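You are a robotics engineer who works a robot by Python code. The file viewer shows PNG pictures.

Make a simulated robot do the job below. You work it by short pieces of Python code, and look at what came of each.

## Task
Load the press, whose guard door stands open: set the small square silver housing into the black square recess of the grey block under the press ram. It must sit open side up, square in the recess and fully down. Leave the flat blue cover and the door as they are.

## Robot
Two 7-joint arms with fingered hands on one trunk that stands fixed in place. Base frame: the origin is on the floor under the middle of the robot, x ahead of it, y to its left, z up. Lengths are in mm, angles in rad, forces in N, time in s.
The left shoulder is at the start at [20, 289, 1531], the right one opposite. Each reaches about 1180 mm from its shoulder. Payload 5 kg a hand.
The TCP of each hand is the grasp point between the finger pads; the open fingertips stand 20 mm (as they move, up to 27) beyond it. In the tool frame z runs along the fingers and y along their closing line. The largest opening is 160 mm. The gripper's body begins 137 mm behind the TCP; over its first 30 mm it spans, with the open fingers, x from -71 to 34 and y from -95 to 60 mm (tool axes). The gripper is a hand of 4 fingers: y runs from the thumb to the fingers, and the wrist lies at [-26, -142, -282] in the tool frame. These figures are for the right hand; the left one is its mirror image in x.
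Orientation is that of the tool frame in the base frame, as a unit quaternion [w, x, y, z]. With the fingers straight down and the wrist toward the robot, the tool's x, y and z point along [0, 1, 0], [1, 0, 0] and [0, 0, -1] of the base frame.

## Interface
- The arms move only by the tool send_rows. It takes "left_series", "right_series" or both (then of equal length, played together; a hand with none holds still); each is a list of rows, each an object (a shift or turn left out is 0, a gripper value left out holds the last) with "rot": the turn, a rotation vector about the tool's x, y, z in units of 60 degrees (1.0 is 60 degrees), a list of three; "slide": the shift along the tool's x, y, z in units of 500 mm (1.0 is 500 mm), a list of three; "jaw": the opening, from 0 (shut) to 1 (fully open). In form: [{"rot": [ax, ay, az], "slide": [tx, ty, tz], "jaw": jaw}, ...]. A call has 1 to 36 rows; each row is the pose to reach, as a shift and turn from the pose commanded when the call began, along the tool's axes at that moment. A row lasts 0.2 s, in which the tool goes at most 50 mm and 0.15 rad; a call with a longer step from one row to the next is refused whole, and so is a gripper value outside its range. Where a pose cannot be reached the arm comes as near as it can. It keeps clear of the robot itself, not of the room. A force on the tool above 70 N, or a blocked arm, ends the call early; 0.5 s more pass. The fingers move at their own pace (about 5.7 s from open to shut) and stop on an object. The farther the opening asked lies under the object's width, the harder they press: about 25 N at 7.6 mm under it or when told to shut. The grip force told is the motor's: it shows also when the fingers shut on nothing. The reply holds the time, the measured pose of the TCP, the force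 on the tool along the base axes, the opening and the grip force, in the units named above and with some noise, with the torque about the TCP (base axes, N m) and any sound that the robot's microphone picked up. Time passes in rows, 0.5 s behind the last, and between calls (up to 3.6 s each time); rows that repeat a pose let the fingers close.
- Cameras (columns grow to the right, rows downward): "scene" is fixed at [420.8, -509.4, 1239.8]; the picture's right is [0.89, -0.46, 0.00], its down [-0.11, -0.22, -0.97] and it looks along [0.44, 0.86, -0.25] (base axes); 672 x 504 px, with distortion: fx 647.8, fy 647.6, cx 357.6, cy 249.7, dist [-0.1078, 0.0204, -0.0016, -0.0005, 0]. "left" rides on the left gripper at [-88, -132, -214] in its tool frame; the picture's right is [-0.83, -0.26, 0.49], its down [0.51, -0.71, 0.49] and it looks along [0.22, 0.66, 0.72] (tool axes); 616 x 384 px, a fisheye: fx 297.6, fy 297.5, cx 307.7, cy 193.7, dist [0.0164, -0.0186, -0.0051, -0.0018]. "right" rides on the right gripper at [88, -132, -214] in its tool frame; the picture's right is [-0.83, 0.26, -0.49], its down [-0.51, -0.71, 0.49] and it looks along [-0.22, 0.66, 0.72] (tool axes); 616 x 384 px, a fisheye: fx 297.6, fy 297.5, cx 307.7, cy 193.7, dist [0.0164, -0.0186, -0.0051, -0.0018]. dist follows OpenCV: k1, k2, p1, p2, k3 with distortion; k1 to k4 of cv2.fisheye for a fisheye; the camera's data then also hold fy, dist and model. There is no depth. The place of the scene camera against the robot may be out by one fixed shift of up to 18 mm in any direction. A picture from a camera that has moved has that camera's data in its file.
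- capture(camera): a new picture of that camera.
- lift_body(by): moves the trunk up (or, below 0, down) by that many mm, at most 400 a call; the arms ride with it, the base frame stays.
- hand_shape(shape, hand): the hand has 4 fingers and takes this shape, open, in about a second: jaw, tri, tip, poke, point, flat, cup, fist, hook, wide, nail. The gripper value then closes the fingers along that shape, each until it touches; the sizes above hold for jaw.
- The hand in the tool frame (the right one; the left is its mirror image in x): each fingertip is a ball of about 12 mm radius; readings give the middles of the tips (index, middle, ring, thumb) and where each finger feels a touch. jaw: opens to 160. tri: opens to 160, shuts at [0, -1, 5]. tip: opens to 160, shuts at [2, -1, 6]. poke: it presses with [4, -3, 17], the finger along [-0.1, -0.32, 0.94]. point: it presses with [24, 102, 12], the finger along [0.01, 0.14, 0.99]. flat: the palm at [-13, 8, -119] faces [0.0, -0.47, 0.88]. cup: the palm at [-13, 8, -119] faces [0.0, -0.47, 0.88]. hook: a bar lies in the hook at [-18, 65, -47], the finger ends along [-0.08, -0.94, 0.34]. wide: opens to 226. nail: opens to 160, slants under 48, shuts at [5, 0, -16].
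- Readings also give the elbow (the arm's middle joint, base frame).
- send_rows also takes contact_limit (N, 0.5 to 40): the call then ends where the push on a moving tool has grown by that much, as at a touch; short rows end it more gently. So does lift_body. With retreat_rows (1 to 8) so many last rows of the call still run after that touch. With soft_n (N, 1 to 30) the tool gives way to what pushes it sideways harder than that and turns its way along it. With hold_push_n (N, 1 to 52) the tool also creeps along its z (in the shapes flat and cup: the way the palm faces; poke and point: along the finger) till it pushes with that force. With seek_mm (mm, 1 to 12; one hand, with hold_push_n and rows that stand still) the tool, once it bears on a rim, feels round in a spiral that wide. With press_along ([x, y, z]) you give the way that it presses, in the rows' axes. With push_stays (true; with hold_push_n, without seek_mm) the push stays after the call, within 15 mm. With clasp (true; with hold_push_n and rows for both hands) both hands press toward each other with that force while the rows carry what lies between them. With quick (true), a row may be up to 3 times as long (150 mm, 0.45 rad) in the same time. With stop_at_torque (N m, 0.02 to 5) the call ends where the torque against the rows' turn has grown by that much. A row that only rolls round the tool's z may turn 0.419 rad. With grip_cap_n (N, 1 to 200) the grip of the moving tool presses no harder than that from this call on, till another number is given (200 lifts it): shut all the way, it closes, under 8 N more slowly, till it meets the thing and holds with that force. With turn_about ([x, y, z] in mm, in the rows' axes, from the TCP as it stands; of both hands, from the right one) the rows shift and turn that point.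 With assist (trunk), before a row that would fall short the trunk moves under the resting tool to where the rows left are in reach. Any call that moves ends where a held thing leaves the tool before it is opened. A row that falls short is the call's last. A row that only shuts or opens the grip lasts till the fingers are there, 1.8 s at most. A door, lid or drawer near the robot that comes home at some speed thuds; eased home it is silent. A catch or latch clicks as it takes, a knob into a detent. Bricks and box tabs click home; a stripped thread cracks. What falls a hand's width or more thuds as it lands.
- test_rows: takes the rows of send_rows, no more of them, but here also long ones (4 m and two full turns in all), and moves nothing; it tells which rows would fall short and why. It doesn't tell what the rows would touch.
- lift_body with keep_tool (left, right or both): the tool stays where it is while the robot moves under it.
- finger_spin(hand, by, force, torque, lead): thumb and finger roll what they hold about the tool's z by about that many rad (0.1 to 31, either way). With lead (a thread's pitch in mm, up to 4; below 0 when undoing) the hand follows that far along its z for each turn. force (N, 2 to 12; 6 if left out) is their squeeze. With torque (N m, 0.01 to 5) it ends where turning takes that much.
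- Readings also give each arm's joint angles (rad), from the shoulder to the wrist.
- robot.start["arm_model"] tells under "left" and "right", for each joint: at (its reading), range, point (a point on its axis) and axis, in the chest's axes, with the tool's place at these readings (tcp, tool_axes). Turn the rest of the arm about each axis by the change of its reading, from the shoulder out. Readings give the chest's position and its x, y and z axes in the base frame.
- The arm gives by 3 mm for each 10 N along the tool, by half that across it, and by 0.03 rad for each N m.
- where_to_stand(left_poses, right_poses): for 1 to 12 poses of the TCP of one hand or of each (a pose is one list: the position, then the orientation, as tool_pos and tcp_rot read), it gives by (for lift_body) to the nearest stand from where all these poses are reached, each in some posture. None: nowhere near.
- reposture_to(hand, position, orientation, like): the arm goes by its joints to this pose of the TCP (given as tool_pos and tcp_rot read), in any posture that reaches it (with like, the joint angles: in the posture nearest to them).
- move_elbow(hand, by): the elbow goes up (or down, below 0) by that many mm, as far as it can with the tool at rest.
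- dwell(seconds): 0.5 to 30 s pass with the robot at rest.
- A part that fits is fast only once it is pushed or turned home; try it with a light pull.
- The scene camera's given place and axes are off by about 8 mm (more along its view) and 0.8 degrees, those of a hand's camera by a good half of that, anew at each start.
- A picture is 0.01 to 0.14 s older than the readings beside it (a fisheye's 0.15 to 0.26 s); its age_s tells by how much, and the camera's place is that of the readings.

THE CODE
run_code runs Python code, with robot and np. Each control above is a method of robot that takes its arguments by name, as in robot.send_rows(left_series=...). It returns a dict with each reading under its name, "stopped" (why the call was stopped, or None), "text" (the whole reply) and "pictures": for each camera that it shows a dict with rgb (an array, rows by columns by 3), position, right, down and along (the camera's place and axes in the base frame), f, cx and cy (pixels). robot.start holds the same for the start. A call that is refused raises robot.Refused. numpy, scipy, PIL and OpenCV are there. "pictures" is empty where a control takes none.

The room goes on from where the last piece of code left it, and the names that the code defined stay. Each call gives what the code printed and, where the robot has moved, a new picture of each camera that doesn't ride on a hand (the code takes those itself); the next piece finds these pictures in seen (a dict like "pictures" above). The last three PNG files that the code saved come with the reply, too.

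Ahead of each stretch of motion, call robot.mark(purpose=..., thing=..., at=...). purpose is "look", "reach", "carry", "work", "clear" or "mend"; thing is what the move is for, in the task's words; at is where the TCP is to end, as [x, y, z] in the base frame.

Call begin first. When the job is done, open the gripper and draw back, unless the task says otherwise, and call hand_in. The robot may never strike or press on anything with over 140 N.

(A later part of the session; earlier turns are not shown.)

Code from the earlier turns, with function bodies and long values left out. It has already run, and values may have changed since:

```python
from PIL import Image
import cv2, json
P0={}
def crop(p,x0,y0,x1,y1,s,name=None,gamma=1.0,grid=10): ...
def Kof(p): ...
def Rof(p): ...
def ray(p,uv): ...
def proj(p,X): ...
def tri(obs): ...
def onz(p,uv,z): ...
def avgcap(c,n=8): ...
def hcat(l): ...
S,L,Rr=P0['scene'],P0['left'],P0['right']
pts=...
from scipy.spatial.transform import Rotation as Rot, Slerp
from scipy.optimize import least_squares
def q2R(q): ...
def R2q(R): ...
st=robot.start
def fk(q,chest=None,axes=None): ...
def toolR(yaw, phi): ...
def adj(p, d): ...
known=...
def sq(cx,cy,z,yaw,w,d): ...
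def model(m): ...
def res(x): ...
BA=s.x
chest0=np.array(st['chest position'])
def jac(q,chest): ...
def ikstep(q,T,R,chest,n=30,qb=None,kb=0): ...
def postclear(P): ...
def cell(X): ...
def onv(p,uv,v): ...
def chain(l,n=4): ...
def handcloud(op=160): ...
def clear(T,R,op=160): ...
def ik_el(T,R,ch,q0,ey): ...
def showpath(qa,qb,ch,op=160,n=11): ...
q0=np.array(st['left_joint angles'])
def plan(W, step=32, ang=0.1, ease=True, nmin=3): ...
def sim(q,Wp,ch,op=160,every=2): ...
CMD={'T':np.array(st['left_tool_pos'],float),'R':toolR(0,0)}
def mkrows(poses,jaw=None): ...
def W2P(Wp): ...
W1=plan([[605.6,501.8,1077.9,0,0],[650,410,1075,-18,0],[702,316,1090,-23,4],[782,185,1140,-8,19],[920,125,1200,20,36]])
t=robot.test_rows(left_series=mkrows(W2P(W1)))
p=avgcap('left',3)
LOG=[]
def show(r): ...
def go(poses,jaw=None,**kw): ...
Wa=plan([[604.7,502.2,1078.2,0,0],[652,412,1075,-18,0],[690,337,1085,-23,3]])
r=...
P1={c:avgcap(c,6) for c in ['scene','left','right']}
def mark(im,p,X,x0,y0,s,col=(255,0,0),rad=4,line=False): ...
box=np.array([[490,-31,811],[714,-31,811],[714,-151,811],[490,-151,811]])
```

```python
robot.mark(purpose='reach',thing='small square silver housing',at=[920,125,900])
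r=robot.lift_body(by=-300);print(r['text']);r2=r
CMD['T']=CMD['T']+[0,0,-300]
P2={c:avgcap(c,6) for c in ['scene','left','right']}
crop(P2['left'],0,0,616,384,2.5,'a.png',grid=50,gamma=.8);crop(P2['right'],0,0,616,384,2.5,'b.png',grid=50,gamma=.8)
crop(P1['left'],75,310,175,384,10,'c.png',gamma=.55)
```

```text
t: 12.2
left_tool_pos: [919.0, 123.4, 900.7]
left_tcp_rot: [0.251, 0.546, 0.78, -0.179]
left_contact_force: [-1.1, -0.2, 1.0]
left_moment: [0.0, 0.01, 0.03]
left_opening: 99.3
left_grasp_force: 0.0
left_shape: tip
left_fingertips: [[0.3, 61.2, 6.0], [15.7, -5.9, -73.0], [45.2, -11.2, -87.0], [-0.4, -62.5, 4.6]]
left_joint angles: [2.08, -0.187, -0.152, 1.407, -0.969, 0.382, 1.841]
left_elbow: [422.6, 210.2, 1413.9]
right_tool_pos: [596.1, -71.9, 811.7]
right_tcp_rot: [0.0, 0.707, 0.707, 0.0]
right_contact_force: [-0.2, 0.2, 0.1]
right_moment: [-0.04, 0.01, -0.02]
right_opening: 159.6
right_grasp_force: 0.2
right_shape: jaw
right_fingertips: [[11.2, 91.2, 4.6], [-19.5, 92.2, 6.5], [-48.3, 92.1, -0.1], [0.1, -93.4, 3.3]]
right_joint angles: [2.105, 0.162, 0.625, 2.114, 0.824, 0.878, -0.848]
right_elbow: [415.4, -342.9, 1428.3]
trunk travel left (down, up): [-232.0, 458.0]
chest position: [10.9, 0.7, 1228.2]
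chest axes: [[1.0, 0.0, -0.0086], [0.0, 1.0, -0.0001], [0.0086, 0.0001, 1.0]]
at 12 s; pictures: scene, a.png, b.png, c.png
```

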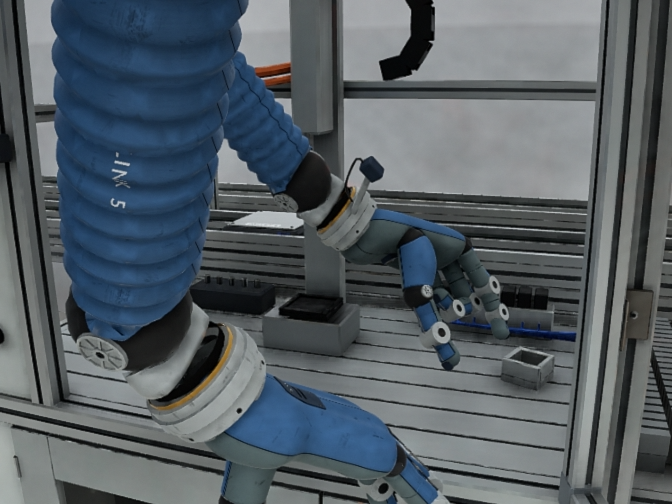

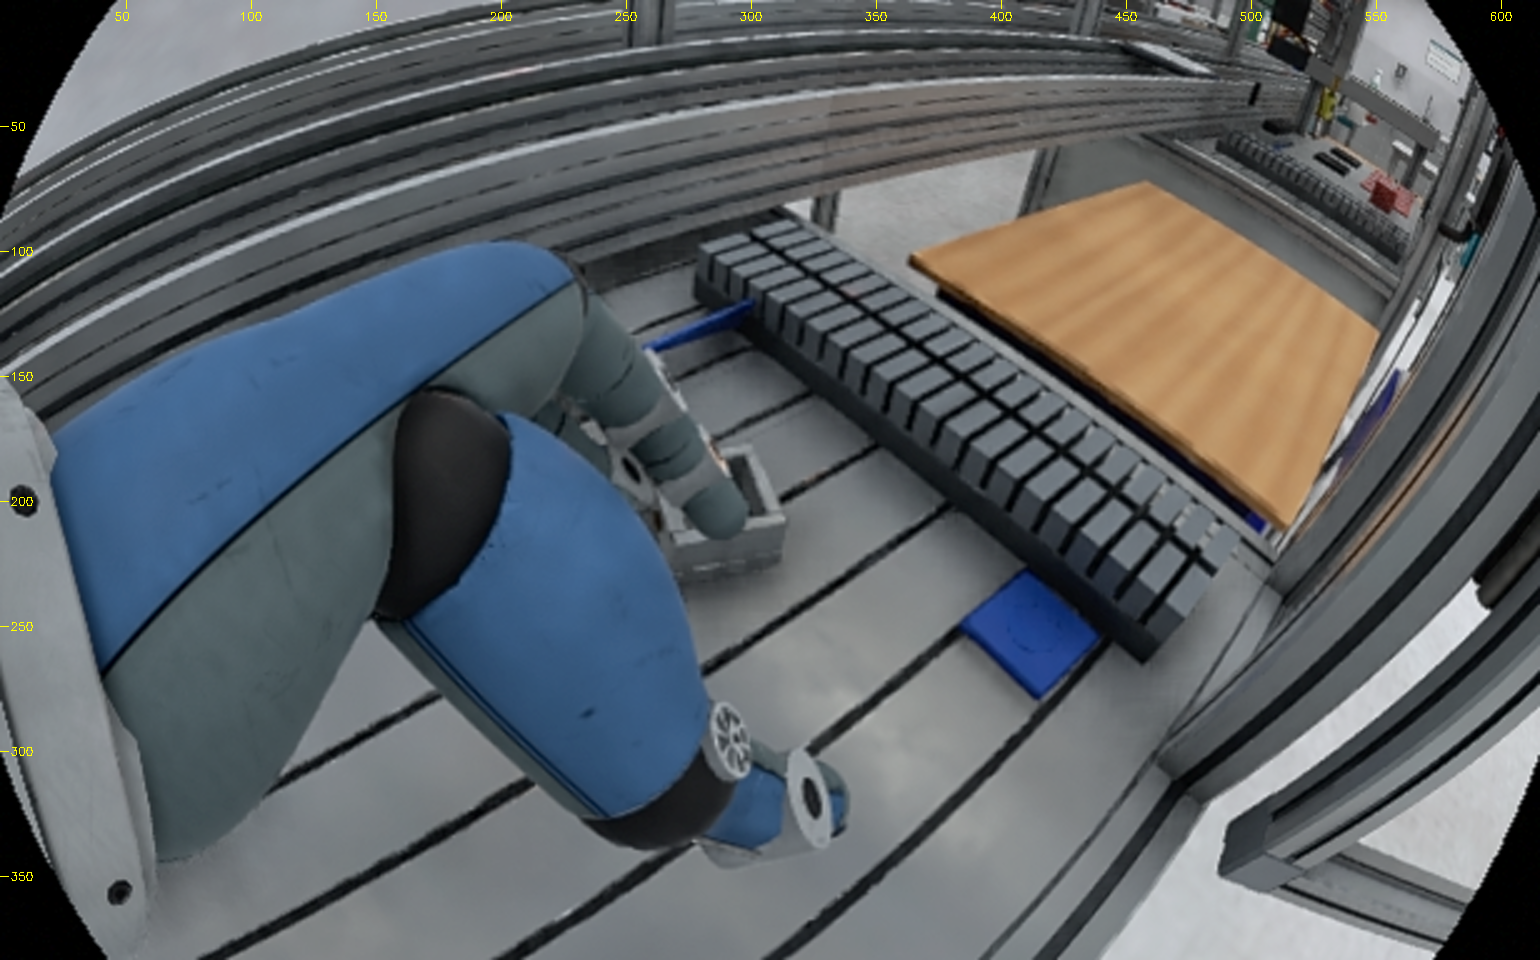

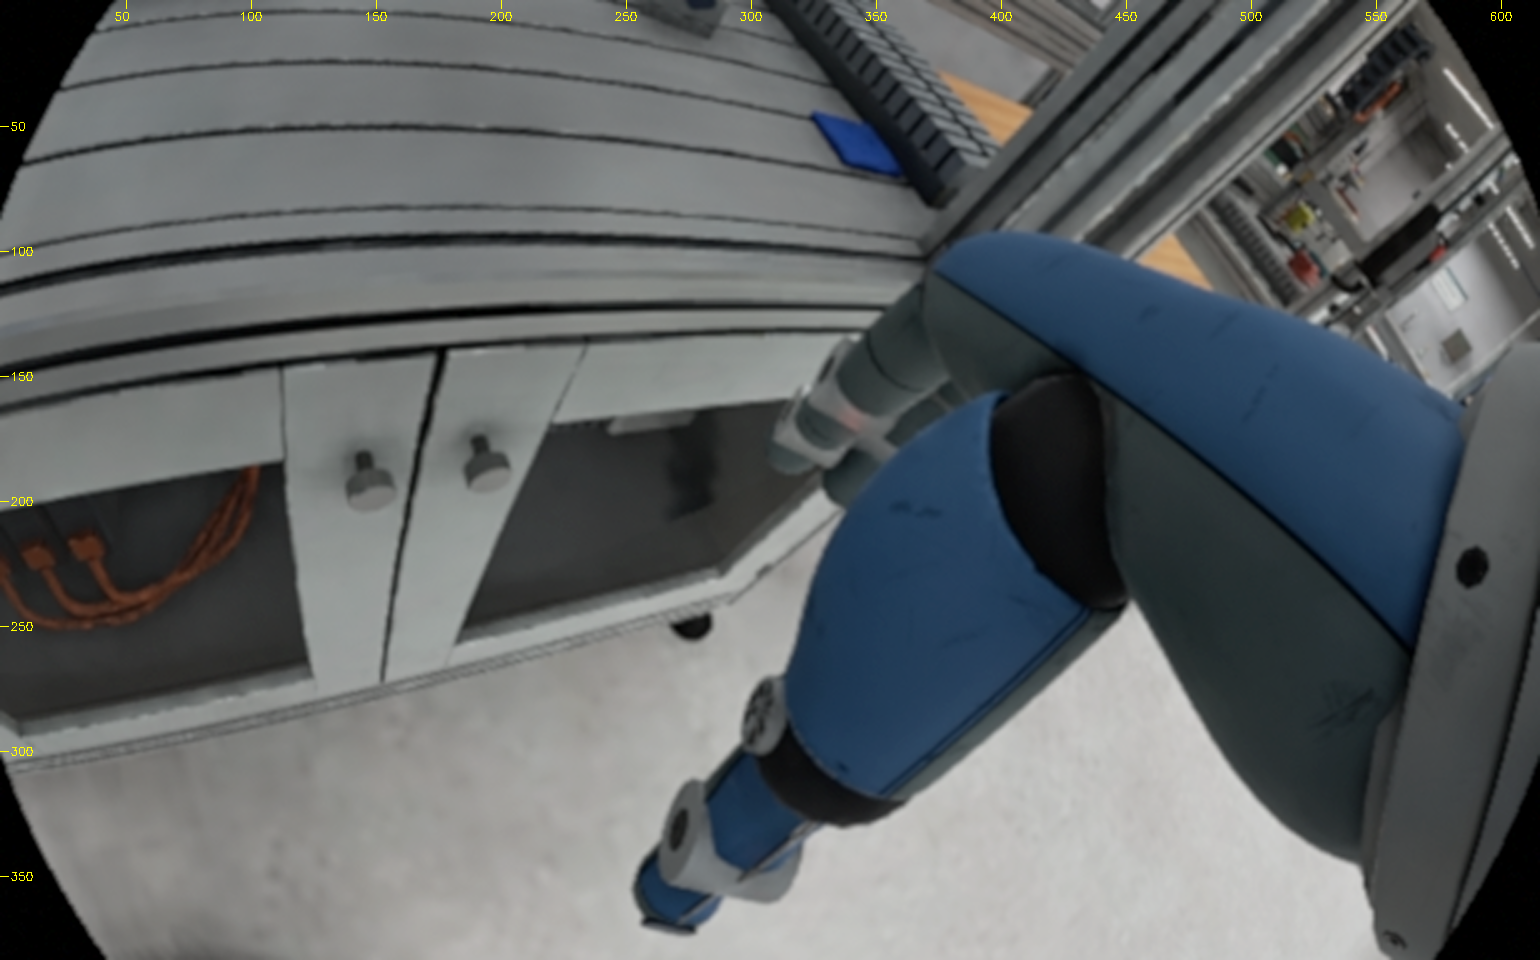

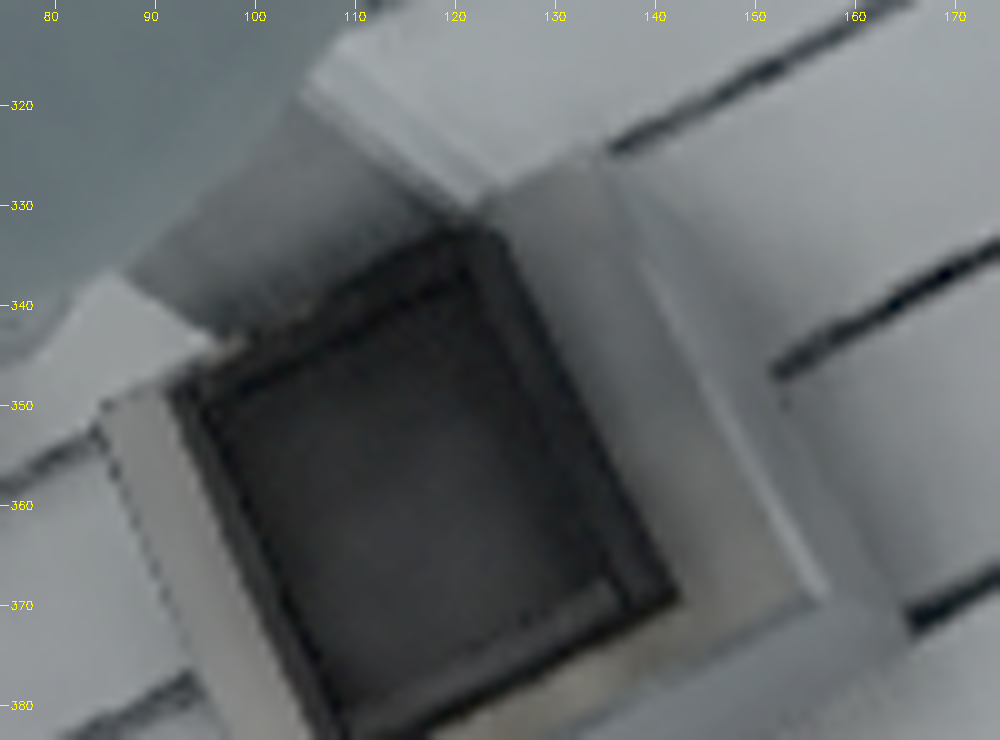

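```python
def cal(p,c): i=['scene','left','right'].index(c); return adj(p,BA[6*i:6*i+6])
def overlay(p,c,x0,y0,x1,y1,s,gamma=.7,which='hkb'):
    im=crop(p,x0,y0,x1,y1,s,gamma=gamma);o=model(BA[18:33]);pc=cal(p,c)
    for pre,suf in [('h',''),('h','0'),('k',''),('b','')]:
        if pre in which: mark(im,pc,[o[pre+k+suf] for k in ['FL','FR','BR','BL']],x0,y0,s,rad=2)
    return im
Image.fromarray(hcat([overlay(P2['left'],'left',250,165,330,245,10),overlay(P1['left'],'left',75,310,175,384,9)])).save('a.png')
Image.fromarray(hcat([crop(P2['left'],375,218,450,288,8),crop(P1['left'],335,300,385,350,10),crop(P0['left'],472,32,512,64,12)])).save('b.png')
Image.fromarray(hcat([crop(P2['right'],318,36,368,78,10),crop(P0['right'],254,132,296,170,12),crop(P2['scene'],425,270,525,380,7,gamma=.7)])).save('c.png')
```

```text
at 12 s; pictures: a.png, b.png, c.png
```

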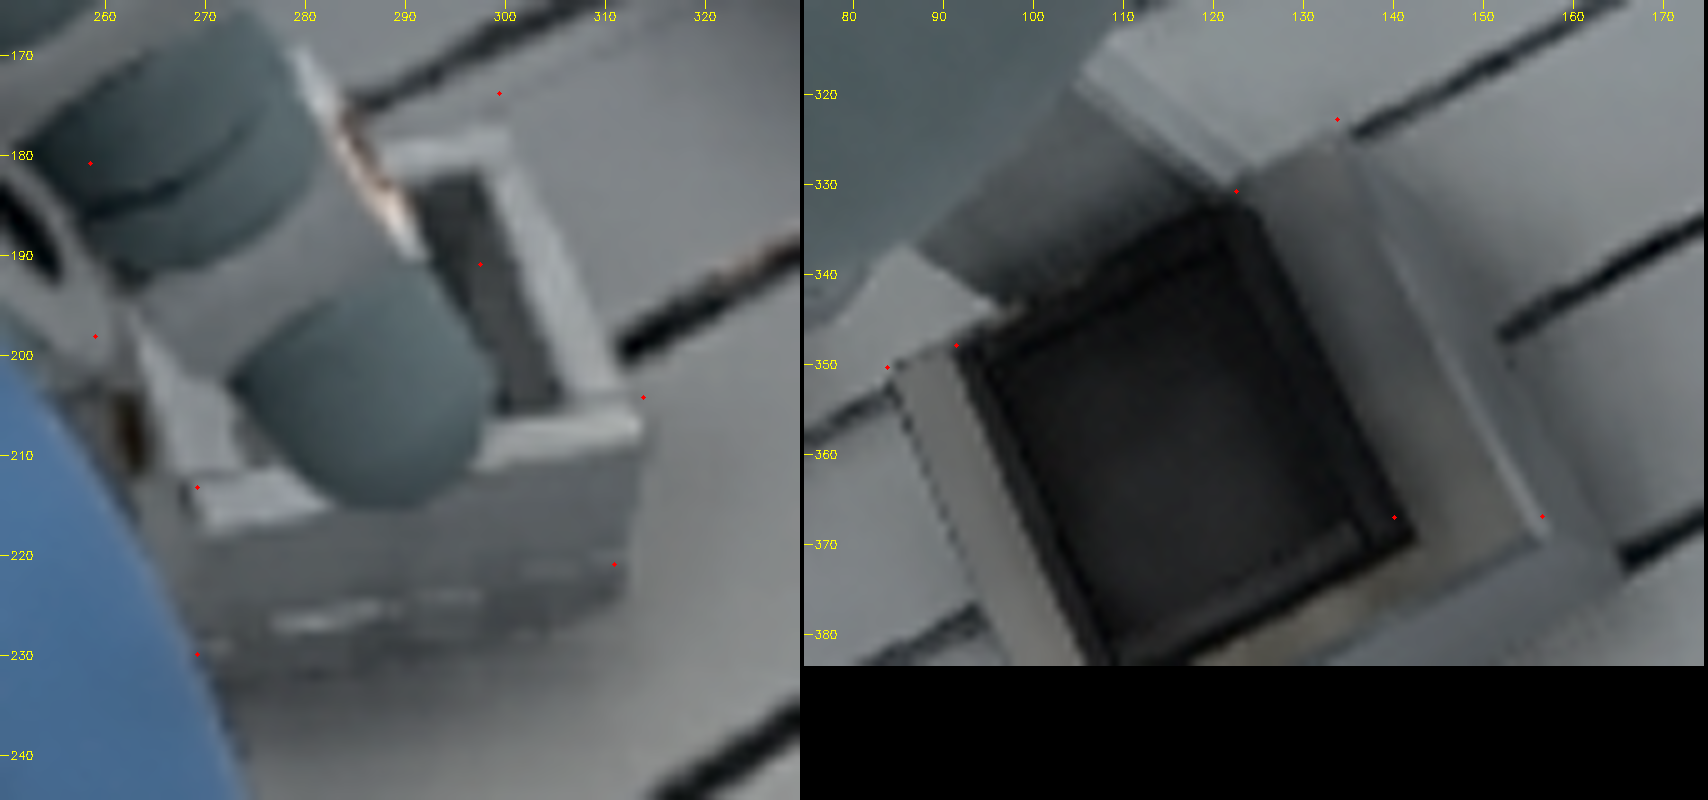

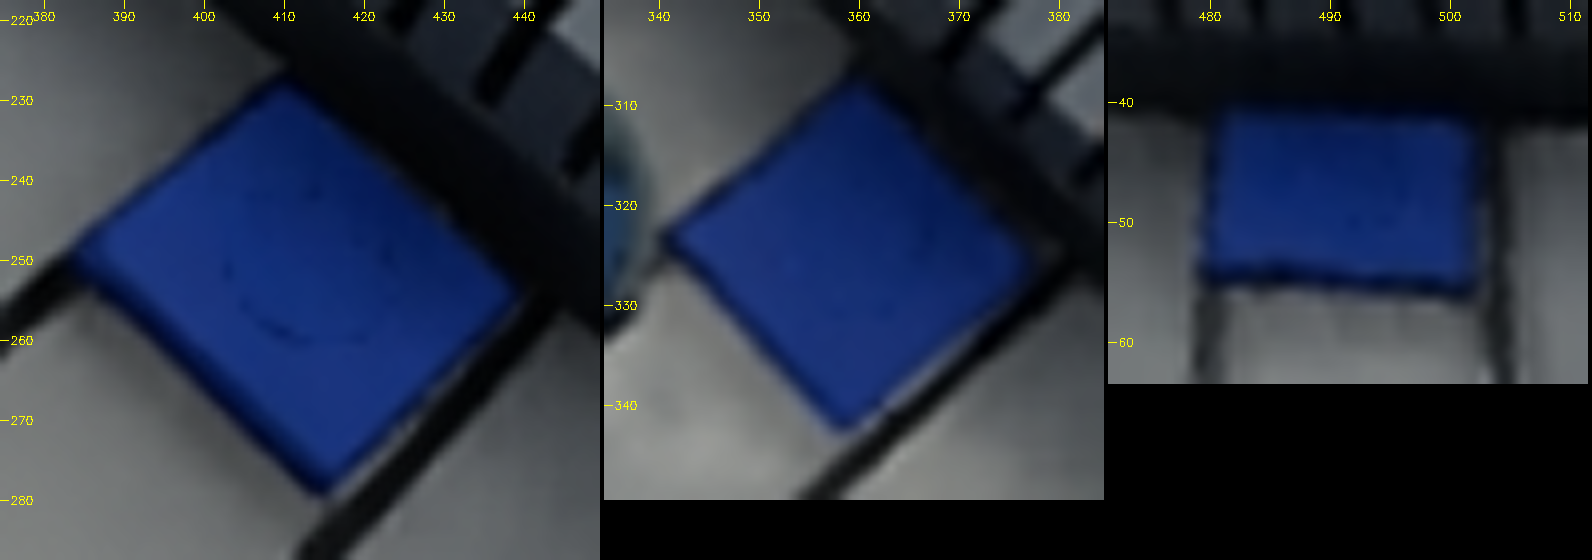

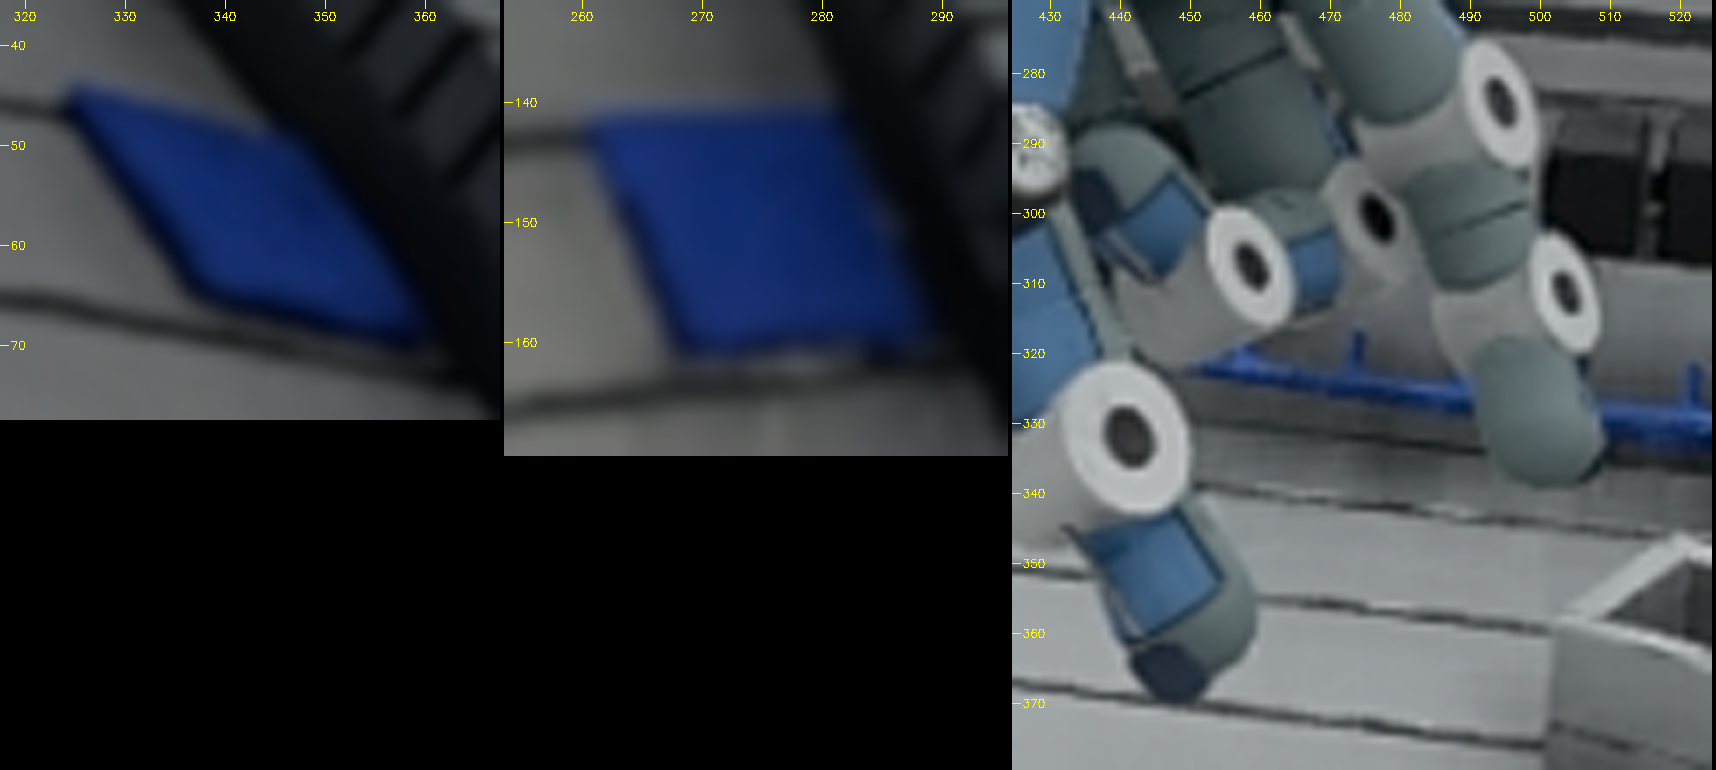

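```python
VIEWS={'S':('scene',S),'L0':('left',L),'R0':('right',Rr),'L1':('left',P1['left']),'L2':('left',P2['left']),'R2':('right',P2['right'])}
OBS=[]
for k,v in pts.items():
    for n,uv in zip(['S','L0','R0'],v):
        if uv: OBS.append((n,k,uv,0.6))
def add(n,sig=0.6,**kw):
    for k,uv in kw.items(): OBS.append((n,k,uv,sig))
add('L2',cBL=(383.5,248),cBR=(410,226.5),cFR=(440,254),cFL=(415,277.5),hFL=(270,218),hFR=(314,208),hBR=(300,177.3),hFR0=(311.5,224.5))
add('L1',cBL=(340.5,323),cBR=(360,307),cFR=(378,325.7),cFL=(358.3,342.7),bBL=(84,350.3),bBR=(134,324),bFR=(157,369),kBL=(91,348.3),kBR=(123.5,331.5),kFR=(141,368.8))
add('L0',cBL=(479.3,53.8),cFL=(502,54.8),cFR=(502,41.3),cBR=(480.5,40.3))
add('R2',cBL=(324.5,43.7),cBR=(347,49.5),cFR=(360.5,68.5),cFL=(337.5,63))
add('R0',cBL=(260.3,141.3),cBR=(281,140.3),cFR=(289,159),cFL=(268.7,160.3))
def tipw(r,i): return q2R(r['left_tcp_rot'])@np.array(r['left_fingertips'][i])+r['left_tool_pos']
KN=[('S',np.array(X),uv,3) for X,uv in known]+[('S',tipw(r2,3),(450,359),1.5),('S',tipw(r2,0),(500,330),1.5),('L2',tipw(r2,0),(286.5,203.5),1.5)]
NM=20
def model2(m):
    o=model(m[:15])
    for k,v in sq(m[15],m[16],m[3]+m[19],m[17],m[18],m[18]).items(): o['c'+k]=v
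    return o
def camsof(x):
    cs={}
    for j,(n,(c,p)) in enumerate(VIEWS.items()):
        i=['scene','left','right'].index(c);cs[n]=adj(p,x[6*i:6*i+6]+x[18+NM+6*j:18+NM+6*j+6])
    return cs
def res2(x):
    cs=camsof(x);o=model2(x[18:18+NM]);r=[]
    for n,k,uv,sg in OBS: r+=list((proj(cs[n],o[k])-uv)/sg)
    for n,X,uv,sg in KN: r+=list((proj(cs[n],X)-uv)/sg)
    r+=list(x[:3]/12)+list(x[3:6]/0.009)
    for i in (6,12): r+=list(x[i:i+3]/3)+list(x[i+3:i+6]/0.006)
    r+=list((x[18+NM:].reshape(-1,6)/[.6,.6,.6,.001,.001,.001]).ravel())
    return np.array(r)
def runBA(x0):
    global BA
    x0=np.r_[x0[:18+NM],np.zeros(6*len(VIEWS))]
    s=least_squares(res2,x0,x_scale='jac');BA=s.x;sd=np.sqrt(np.diag(np.linalg.inv(s.jac.T@s.jac)))
    print(s.cost,len(s.fun));print(BA[:18].reshape(3,6))
    print('; '.join(f'{n} {v:.3f}±{e:.3f}' for n,v,e in zip('cx,cy,yaw,zt,bw,bd,bh,kw,kh,hx,hy,hyaw,hw,hh,rz,ccx,ccy,cyaw,cw,ch'.split(','),BA[18:],sd[18:])))
    cs=camsof(BA);print([(n,(proj(cs[n],X)-uv).round(1).tolist()) for n,X,uv,sg in KN])
runBA(np.r_[BA[:33],995,-25,.8,57,5])
```

```text
49.71687183663594 224
[[ -5.88    5.244 -20.852  -0.002   0.001   0.006]
 [  3.221   1.397   2.313  -0.009   0.006   0.003]
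 [  3.921   2.668   2.071  -0.003   0.007   0.003]]
cx 814.058±1.445; cy 441.573±1.292; yaw 0.784±0.004; zt 807.599±1.619; bw 137.132±0.626; bd 105.279±0.797; bh 53.636±0.738; kw 83.833±0.525; kh 13.364±0.571; hx 1039.374±1.584; hy 147.890±1.090; hyaw 0.421±0.008; hw 57.954±0.484; hh 33.890±0.681; rz 1029.839±1.456; ccx 994.748±1.760; ccy -29.270±1.308; cyaw 0.748±0.007; cw 58.928±0.473; ch 5.161±1.519
[('S', [-0.5, -0.8]), ('S', [-0.9, -0.7]), ('S', [0.3, 0.4]), ('S', [-0.6, 0.4]), ('S', [0.2, -0.3]), ('S', [1.0, -1.6]), ('S', [1.1, 2.0]), ('L2', [0.4, 1.2])]
at 12 s; pictures: none, as the robot has not moved
```

```python
Sc=camsof(BA)['S'];R2_=q2R(r2['left_tcp_rot']);T2=np.array(r2['left_tool_pos'])
for nm,uv,x in [('mid DIP',(458.5,307.5),1),('mid PIP',(476.5,300.5),1),('idx PIP',(494.5,284),-19),('idx DIP',(504,311),-16),('th IP',(441.5,332),-17)]:
    o=R2_.T@(Sc['position']-T2);d=R2_.T@ray(Sc,uv);print(nm,o+d*(x-o[0])/d[0])
PIN=np.array([0,-0.7,5.3]);PHI=38
def tcp_for(X,yaw,phi=PHI): return np.r_[np.array(X)-toolR(yaw,phi)@PIN,yaw,phi]
pre=tcp_for([1039.4,147.9,872],24.1)
robot.mark(purpose='reach',thing='small square silver housing',at=pre[:3].tolist())
Wp=plan([[920,125,900,20,36],np.r_[pre[:3]+[-22,-4,19],23.6,37.7],pre],step=26)
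print(Wp.round())
r=go(W2P(Wp),jaw=np.linspace(.61,.54,len(Wp)));r3=r
P3={c:avgcap(c,6) for c in ['scene','left']}
Image.fromarray(hcat([overlay(P3['left'],'left',230,180,370,345,6,which='h'),overlay(P3['scene'],'scene',470,280,580,400,8,which='h')])).save('a.png')
```

```text
mid DIP [  1.      0.059 -50.201]
mid PIP [  1.     44.165 -49.008]
idx PIP [-19.     73.625 -58.937]
idx DIP [-16.     67.954 -18.657]
th IP [-17.    -76.482 -29.534]
[[ 930.  128.  900.   20.   36.]
 [ 949.  132.  900.   21.   37.]
 [ 974.  138.  899.   22.   37.]
 [ 998.  143.  897.   23.   37.]
 [1019.  148.  895.   24.   38.]
 [1032.  150.  883.   24.   38.]
 [1039.  151.  876.   24.   38.]]
stopped: None
t: 15.1
left_tool_pos: [1036.8, 150.7, 877.5]
left_tcp_rot: [0.27, 0.516, 0.793, -0.178]
left_contact_force: [0.1, 0.9, 0.1]
left_moment: [0.02, 0.0, 0.01]
left_opening: 86.3
left_grasp_force: 0.0
left_shape: tip
left_fingertips: [[0.0, 55.2, 6.2], [15.7, -5.9, -73.0], [45.2, -11.2, -87.0], [-0.2, -57.0, 5.1]]
left_joint angles: [1.806, -0.091, -0.15, 0.855, -1.719, 0.272, 2.632]
left_elbow: [464.4, 252.9, 1302.0]
left joints allow a turn about the tool's z of: [0.0, 0.0]
trunk travel left (down, up): [-232.0, 458.0]
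chest position: [11.6, -0.3, 1228.5]
cmd [1038.707  151.164  876.176] err [-1.907 -0.464  1.324] [ 0.003  0.005 -0.005]
at 15 s; pictures: scene, a.png
```

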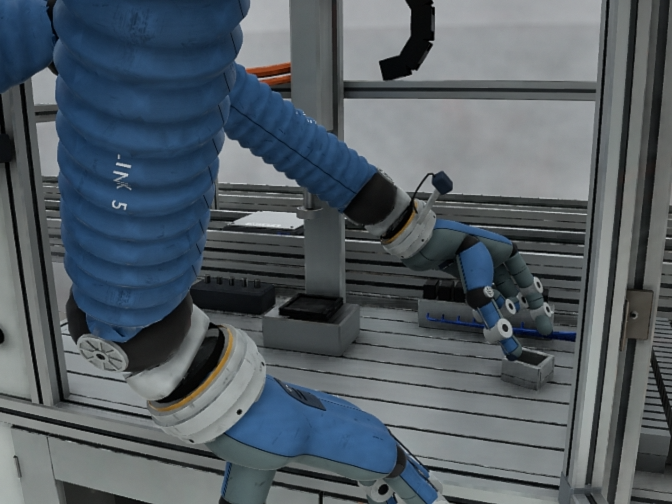

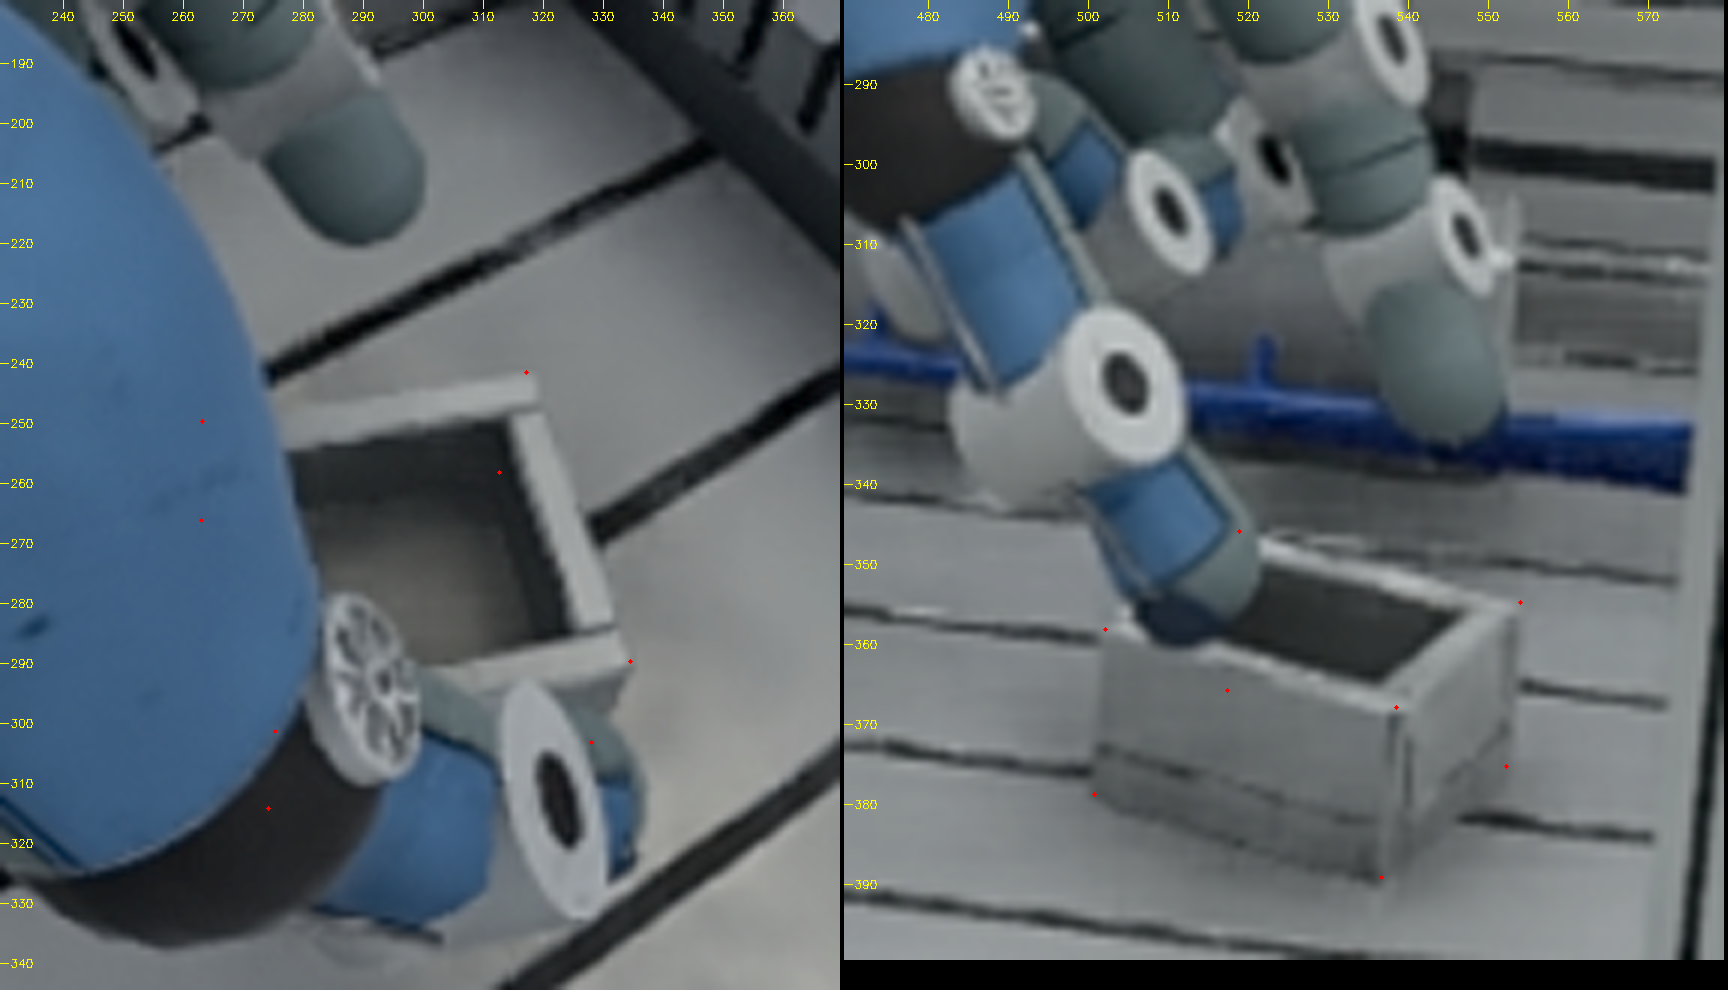

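```python
VIEWS['L3']=('left',P3['left'])
add('L3',hBR=(318.3,241.5),hFR=(334.5,290.3))
KN+=[('S',tipw(r3,3),(512.5,350),1.5),('S',tipw(r3,0),(544.3,327),1.5),('L3',tipw(r3,0),(288.5,208.5),1.5)]
runBA(BA)
hx,hy,hyaw,zt=BA[27],BA[28],np.degrees(BA[29]),BA[21]
g=tcp_for([hx+0.8,hy+0.3,zt+22.5],hyaw)
Wp=plan([pre,g],step=14)
print(robot.test_rows(left_series=mkrows(W2P(Wp)))['text'])
robot.mark(purpose='reach',thing='small square silver housing',at=g[:3].tolist())
r=go(W2P(Wp),contact_limit=6);r4=r
P4={c:avgcap(c,6) for c in ['scene','left']}
Image.fromarray(hcat([overlay(P4['left'],'left',230,180,370,345,6,which='h'),overlay(P4['scene'],'scene',470,280,580,400,8,which='h')])).save('a.png')
```

```text
50.94333799435812 240
[[ -5.996   5.493 -20.65   -0.002   0.001   0.006]
 [  3.062   1.083   2.28   -0.009   0.006   0.002]
 [  3.92    2.488   1.96   -0.003   0.007   0.003]]
cx 814.072±1.284; cy 441.494±1.109; yaw 0.784±0.004; zt 808.098±1.322; bw 137.066±0.608; bd 105.244±0.793; bh 53.590±0.729; kw 83.797±0.520; kh 13.364±0.571; hx 1039.313±1.255; hy 147.899±0.892; hyaw 0.416±0.007; hw 57.983±0.436; hh 33.802±0.673; rz 1030.212±1.288; ccx 994.764±1.589; ccy -29.168±1.150; cyaw 0.748±0.007; cw 58.914±0.471; ch 4.969±1.467
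[('S', [-0.6, -0.6]), ('S', [-0.9, -0.7]), ('S', [0.4, 0.5]), ('S', [-0.6, 0.5]), ('S', [0.2, -0.2]), ('S', [1.1, -1.3]), ('S', [1.1, 2.2]), ('L2', [0.4, 1.4]), ('S', [-0.2, -0.9]), ('S', [0.3, -0.0]), ('L3', [-0.1, 0.0])]
every row is in reach
left fingertips at the last pose, as now bent (base frame): [[1090.0, 170.0, 831.0], [1010.0, 201.0, 884.0], [992.0, 228.0, 877.0], [988.0, 125.0, 832.0]]
stopped: None
t: 17.4
left_tool_pos: [1039.5, 150.9, 837.0]
left_tcp_rot: [0.27, 0.516, 0.793, -0.178]
left_contact_force: [-0.6, -0.3, 0.1]
left_moment: [-0.03, -0.01, -0.01]
left_opening: 86.3
left_grasp_force: 0.0
left_shape: tip
left_fingertips: [[0.0, 55.2, 6.2], [15.7, -5.9, -73.0], [45.2, -11.2, -87.0], [-0.2, -57.0, 5.1]]
left_joint angles: [1.728, -0.079, -0.136, 0.792, -1.684, 0.257, 2.58]
left_elbow: [467.9, 259.1, 1266.5]
left joints allow a turn about the tool's z of: [0.0, 0.0]
trunk travel left (down, up): [-232.0, 458.0]
chest position: [11.7, -0.2, 1228.5]
cmd [1039.434  151.466  834.775] err [ 0.066 -0.566  2.225] [ 0.003  0.005 -0.   ]
at 17 s; pictures: scene, a.png
```

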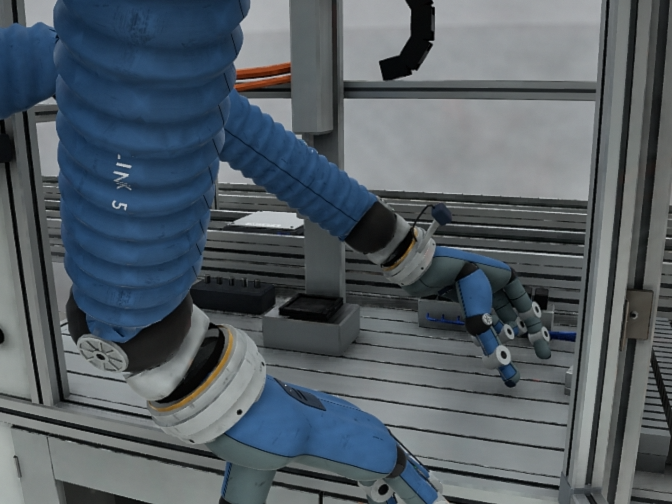

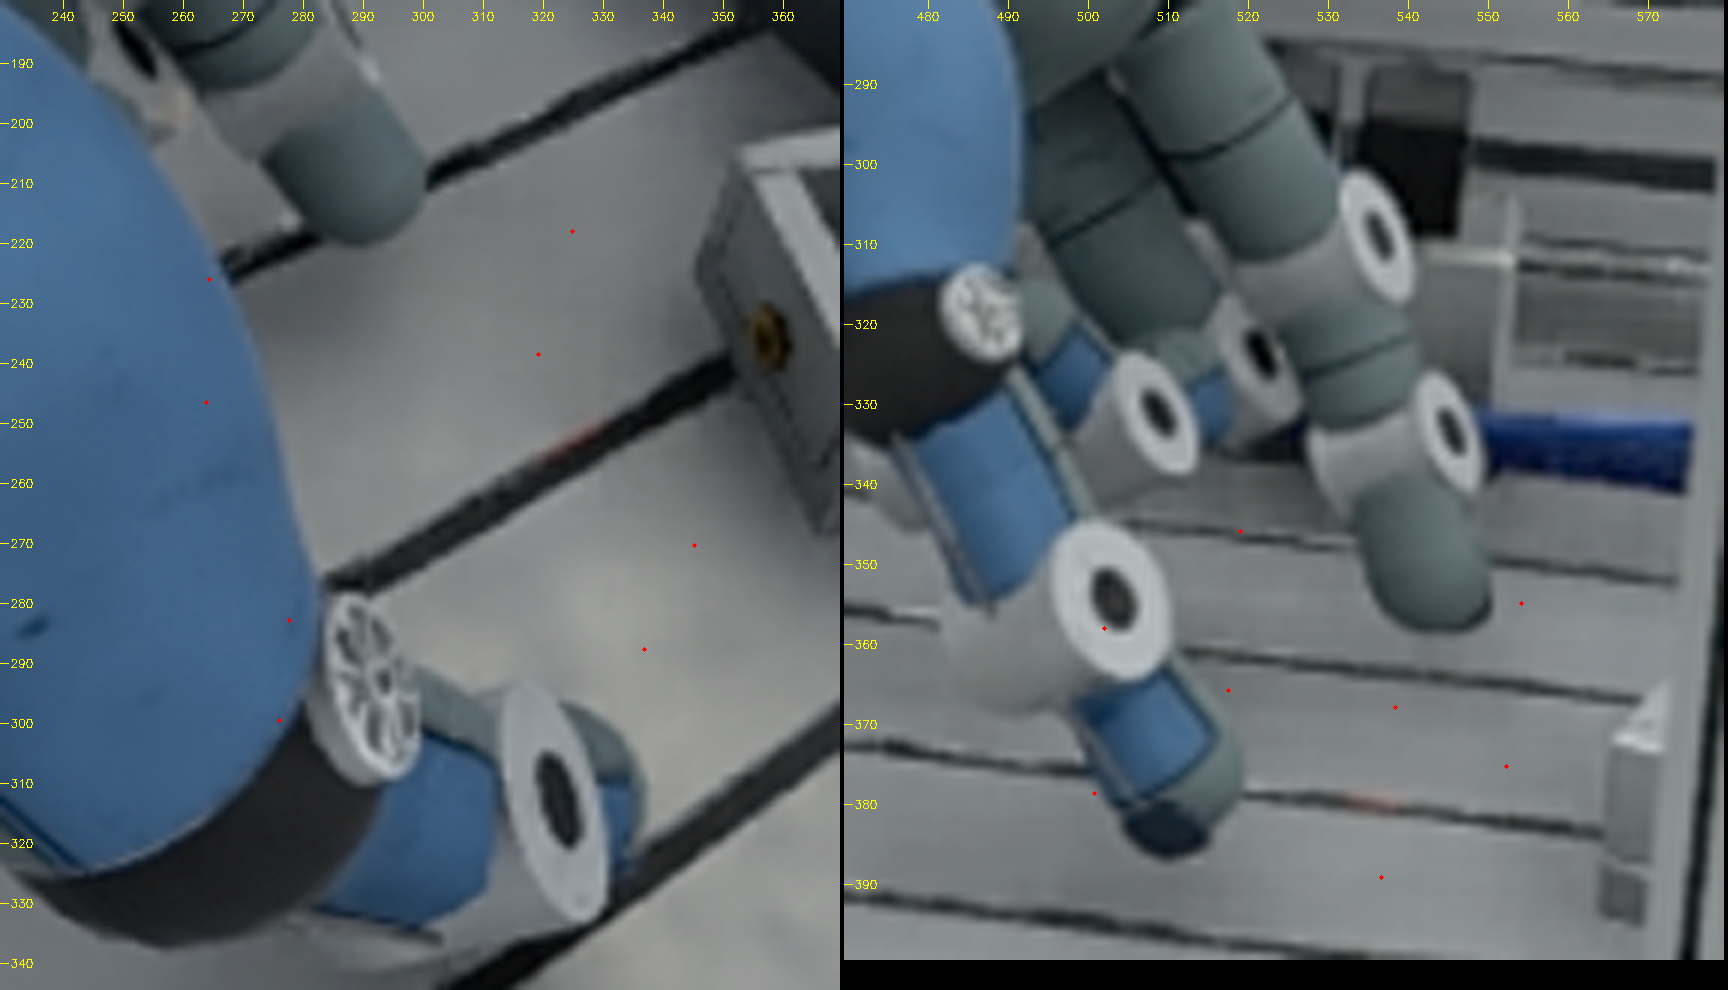

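```python
print(r4['text'])
P4b={c:avgcap(c,6) for c in ['scene','left','right']}
crop(P4b['left'],0,0,616,384,2.5,'a.png',grid=50,gamma=.8)
crop(P4b['left'],330,175,470,290,8,'b.png',gamma=.7)
crop(P4b['right'],240,0,380,90,8,'c.png',gamma=.7)
```

```text
t: 17.4
left_tool_pos: [1039.5, 150.9, 837.0]
left_tcp_rot: [0.27, 0.516, 0.793, -0.178]
left_contact_force: [-0.6, -0.3, 0.1]
left_moment: [-0.03, -0.01, -0.01]
left_opening: 86.3
left_grasp_force: 0.0
left_shape: tip
left_fingertips: [[0.0, 55.2, 6.2], [15.7, -5.9, -73.0], [45.2, -11.2, -87.0], [-0.2, -57.0, 5.1]]
left_joint angles: [1.728, -0.079, -0.136, 0.792, -1.684, 0.257, 2.58]
left_elbow: [467.9, 259.1, 1266.5]
right_tool_pos: [595.6, -71.2, 810.5]
right_tcp_rot: [0.0, 0.707, 0.707, 0.0]
right_contact_force: [-0.9, 0.3, 0.7]
right_moment: [0.0, 0.01, -0.02]
right_opening: 159.6
right_grasp_force: 0.0
right_shape: jaw
right_fingertips: [[11.2, 91.2, 4.6], [-19.5, 92.2, 6.5], [-48.3, 92.1, -0.1], [0.1, -93.4, 3.3]]
right_joint angles: [2.105, 0.162, 0.623, 2.115, 0.822, 0.88, -0.846]
right_elbow: [417.0, -342.1, 1431.9]
left joints allow a turn about the tool's z of: [0.0, 0.0]
trunk travel left (down, up): [-232.0, 458.0]
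chest position: [11.7, -0.2, 1228.5]
chest axes: [[1.0, 0.0, -0.0094], [0.0, 1.0, -0.0004], [0.0094, 0.0004, 1.0]]
at 17 s; pictures: a.png, b.png, c.png
```

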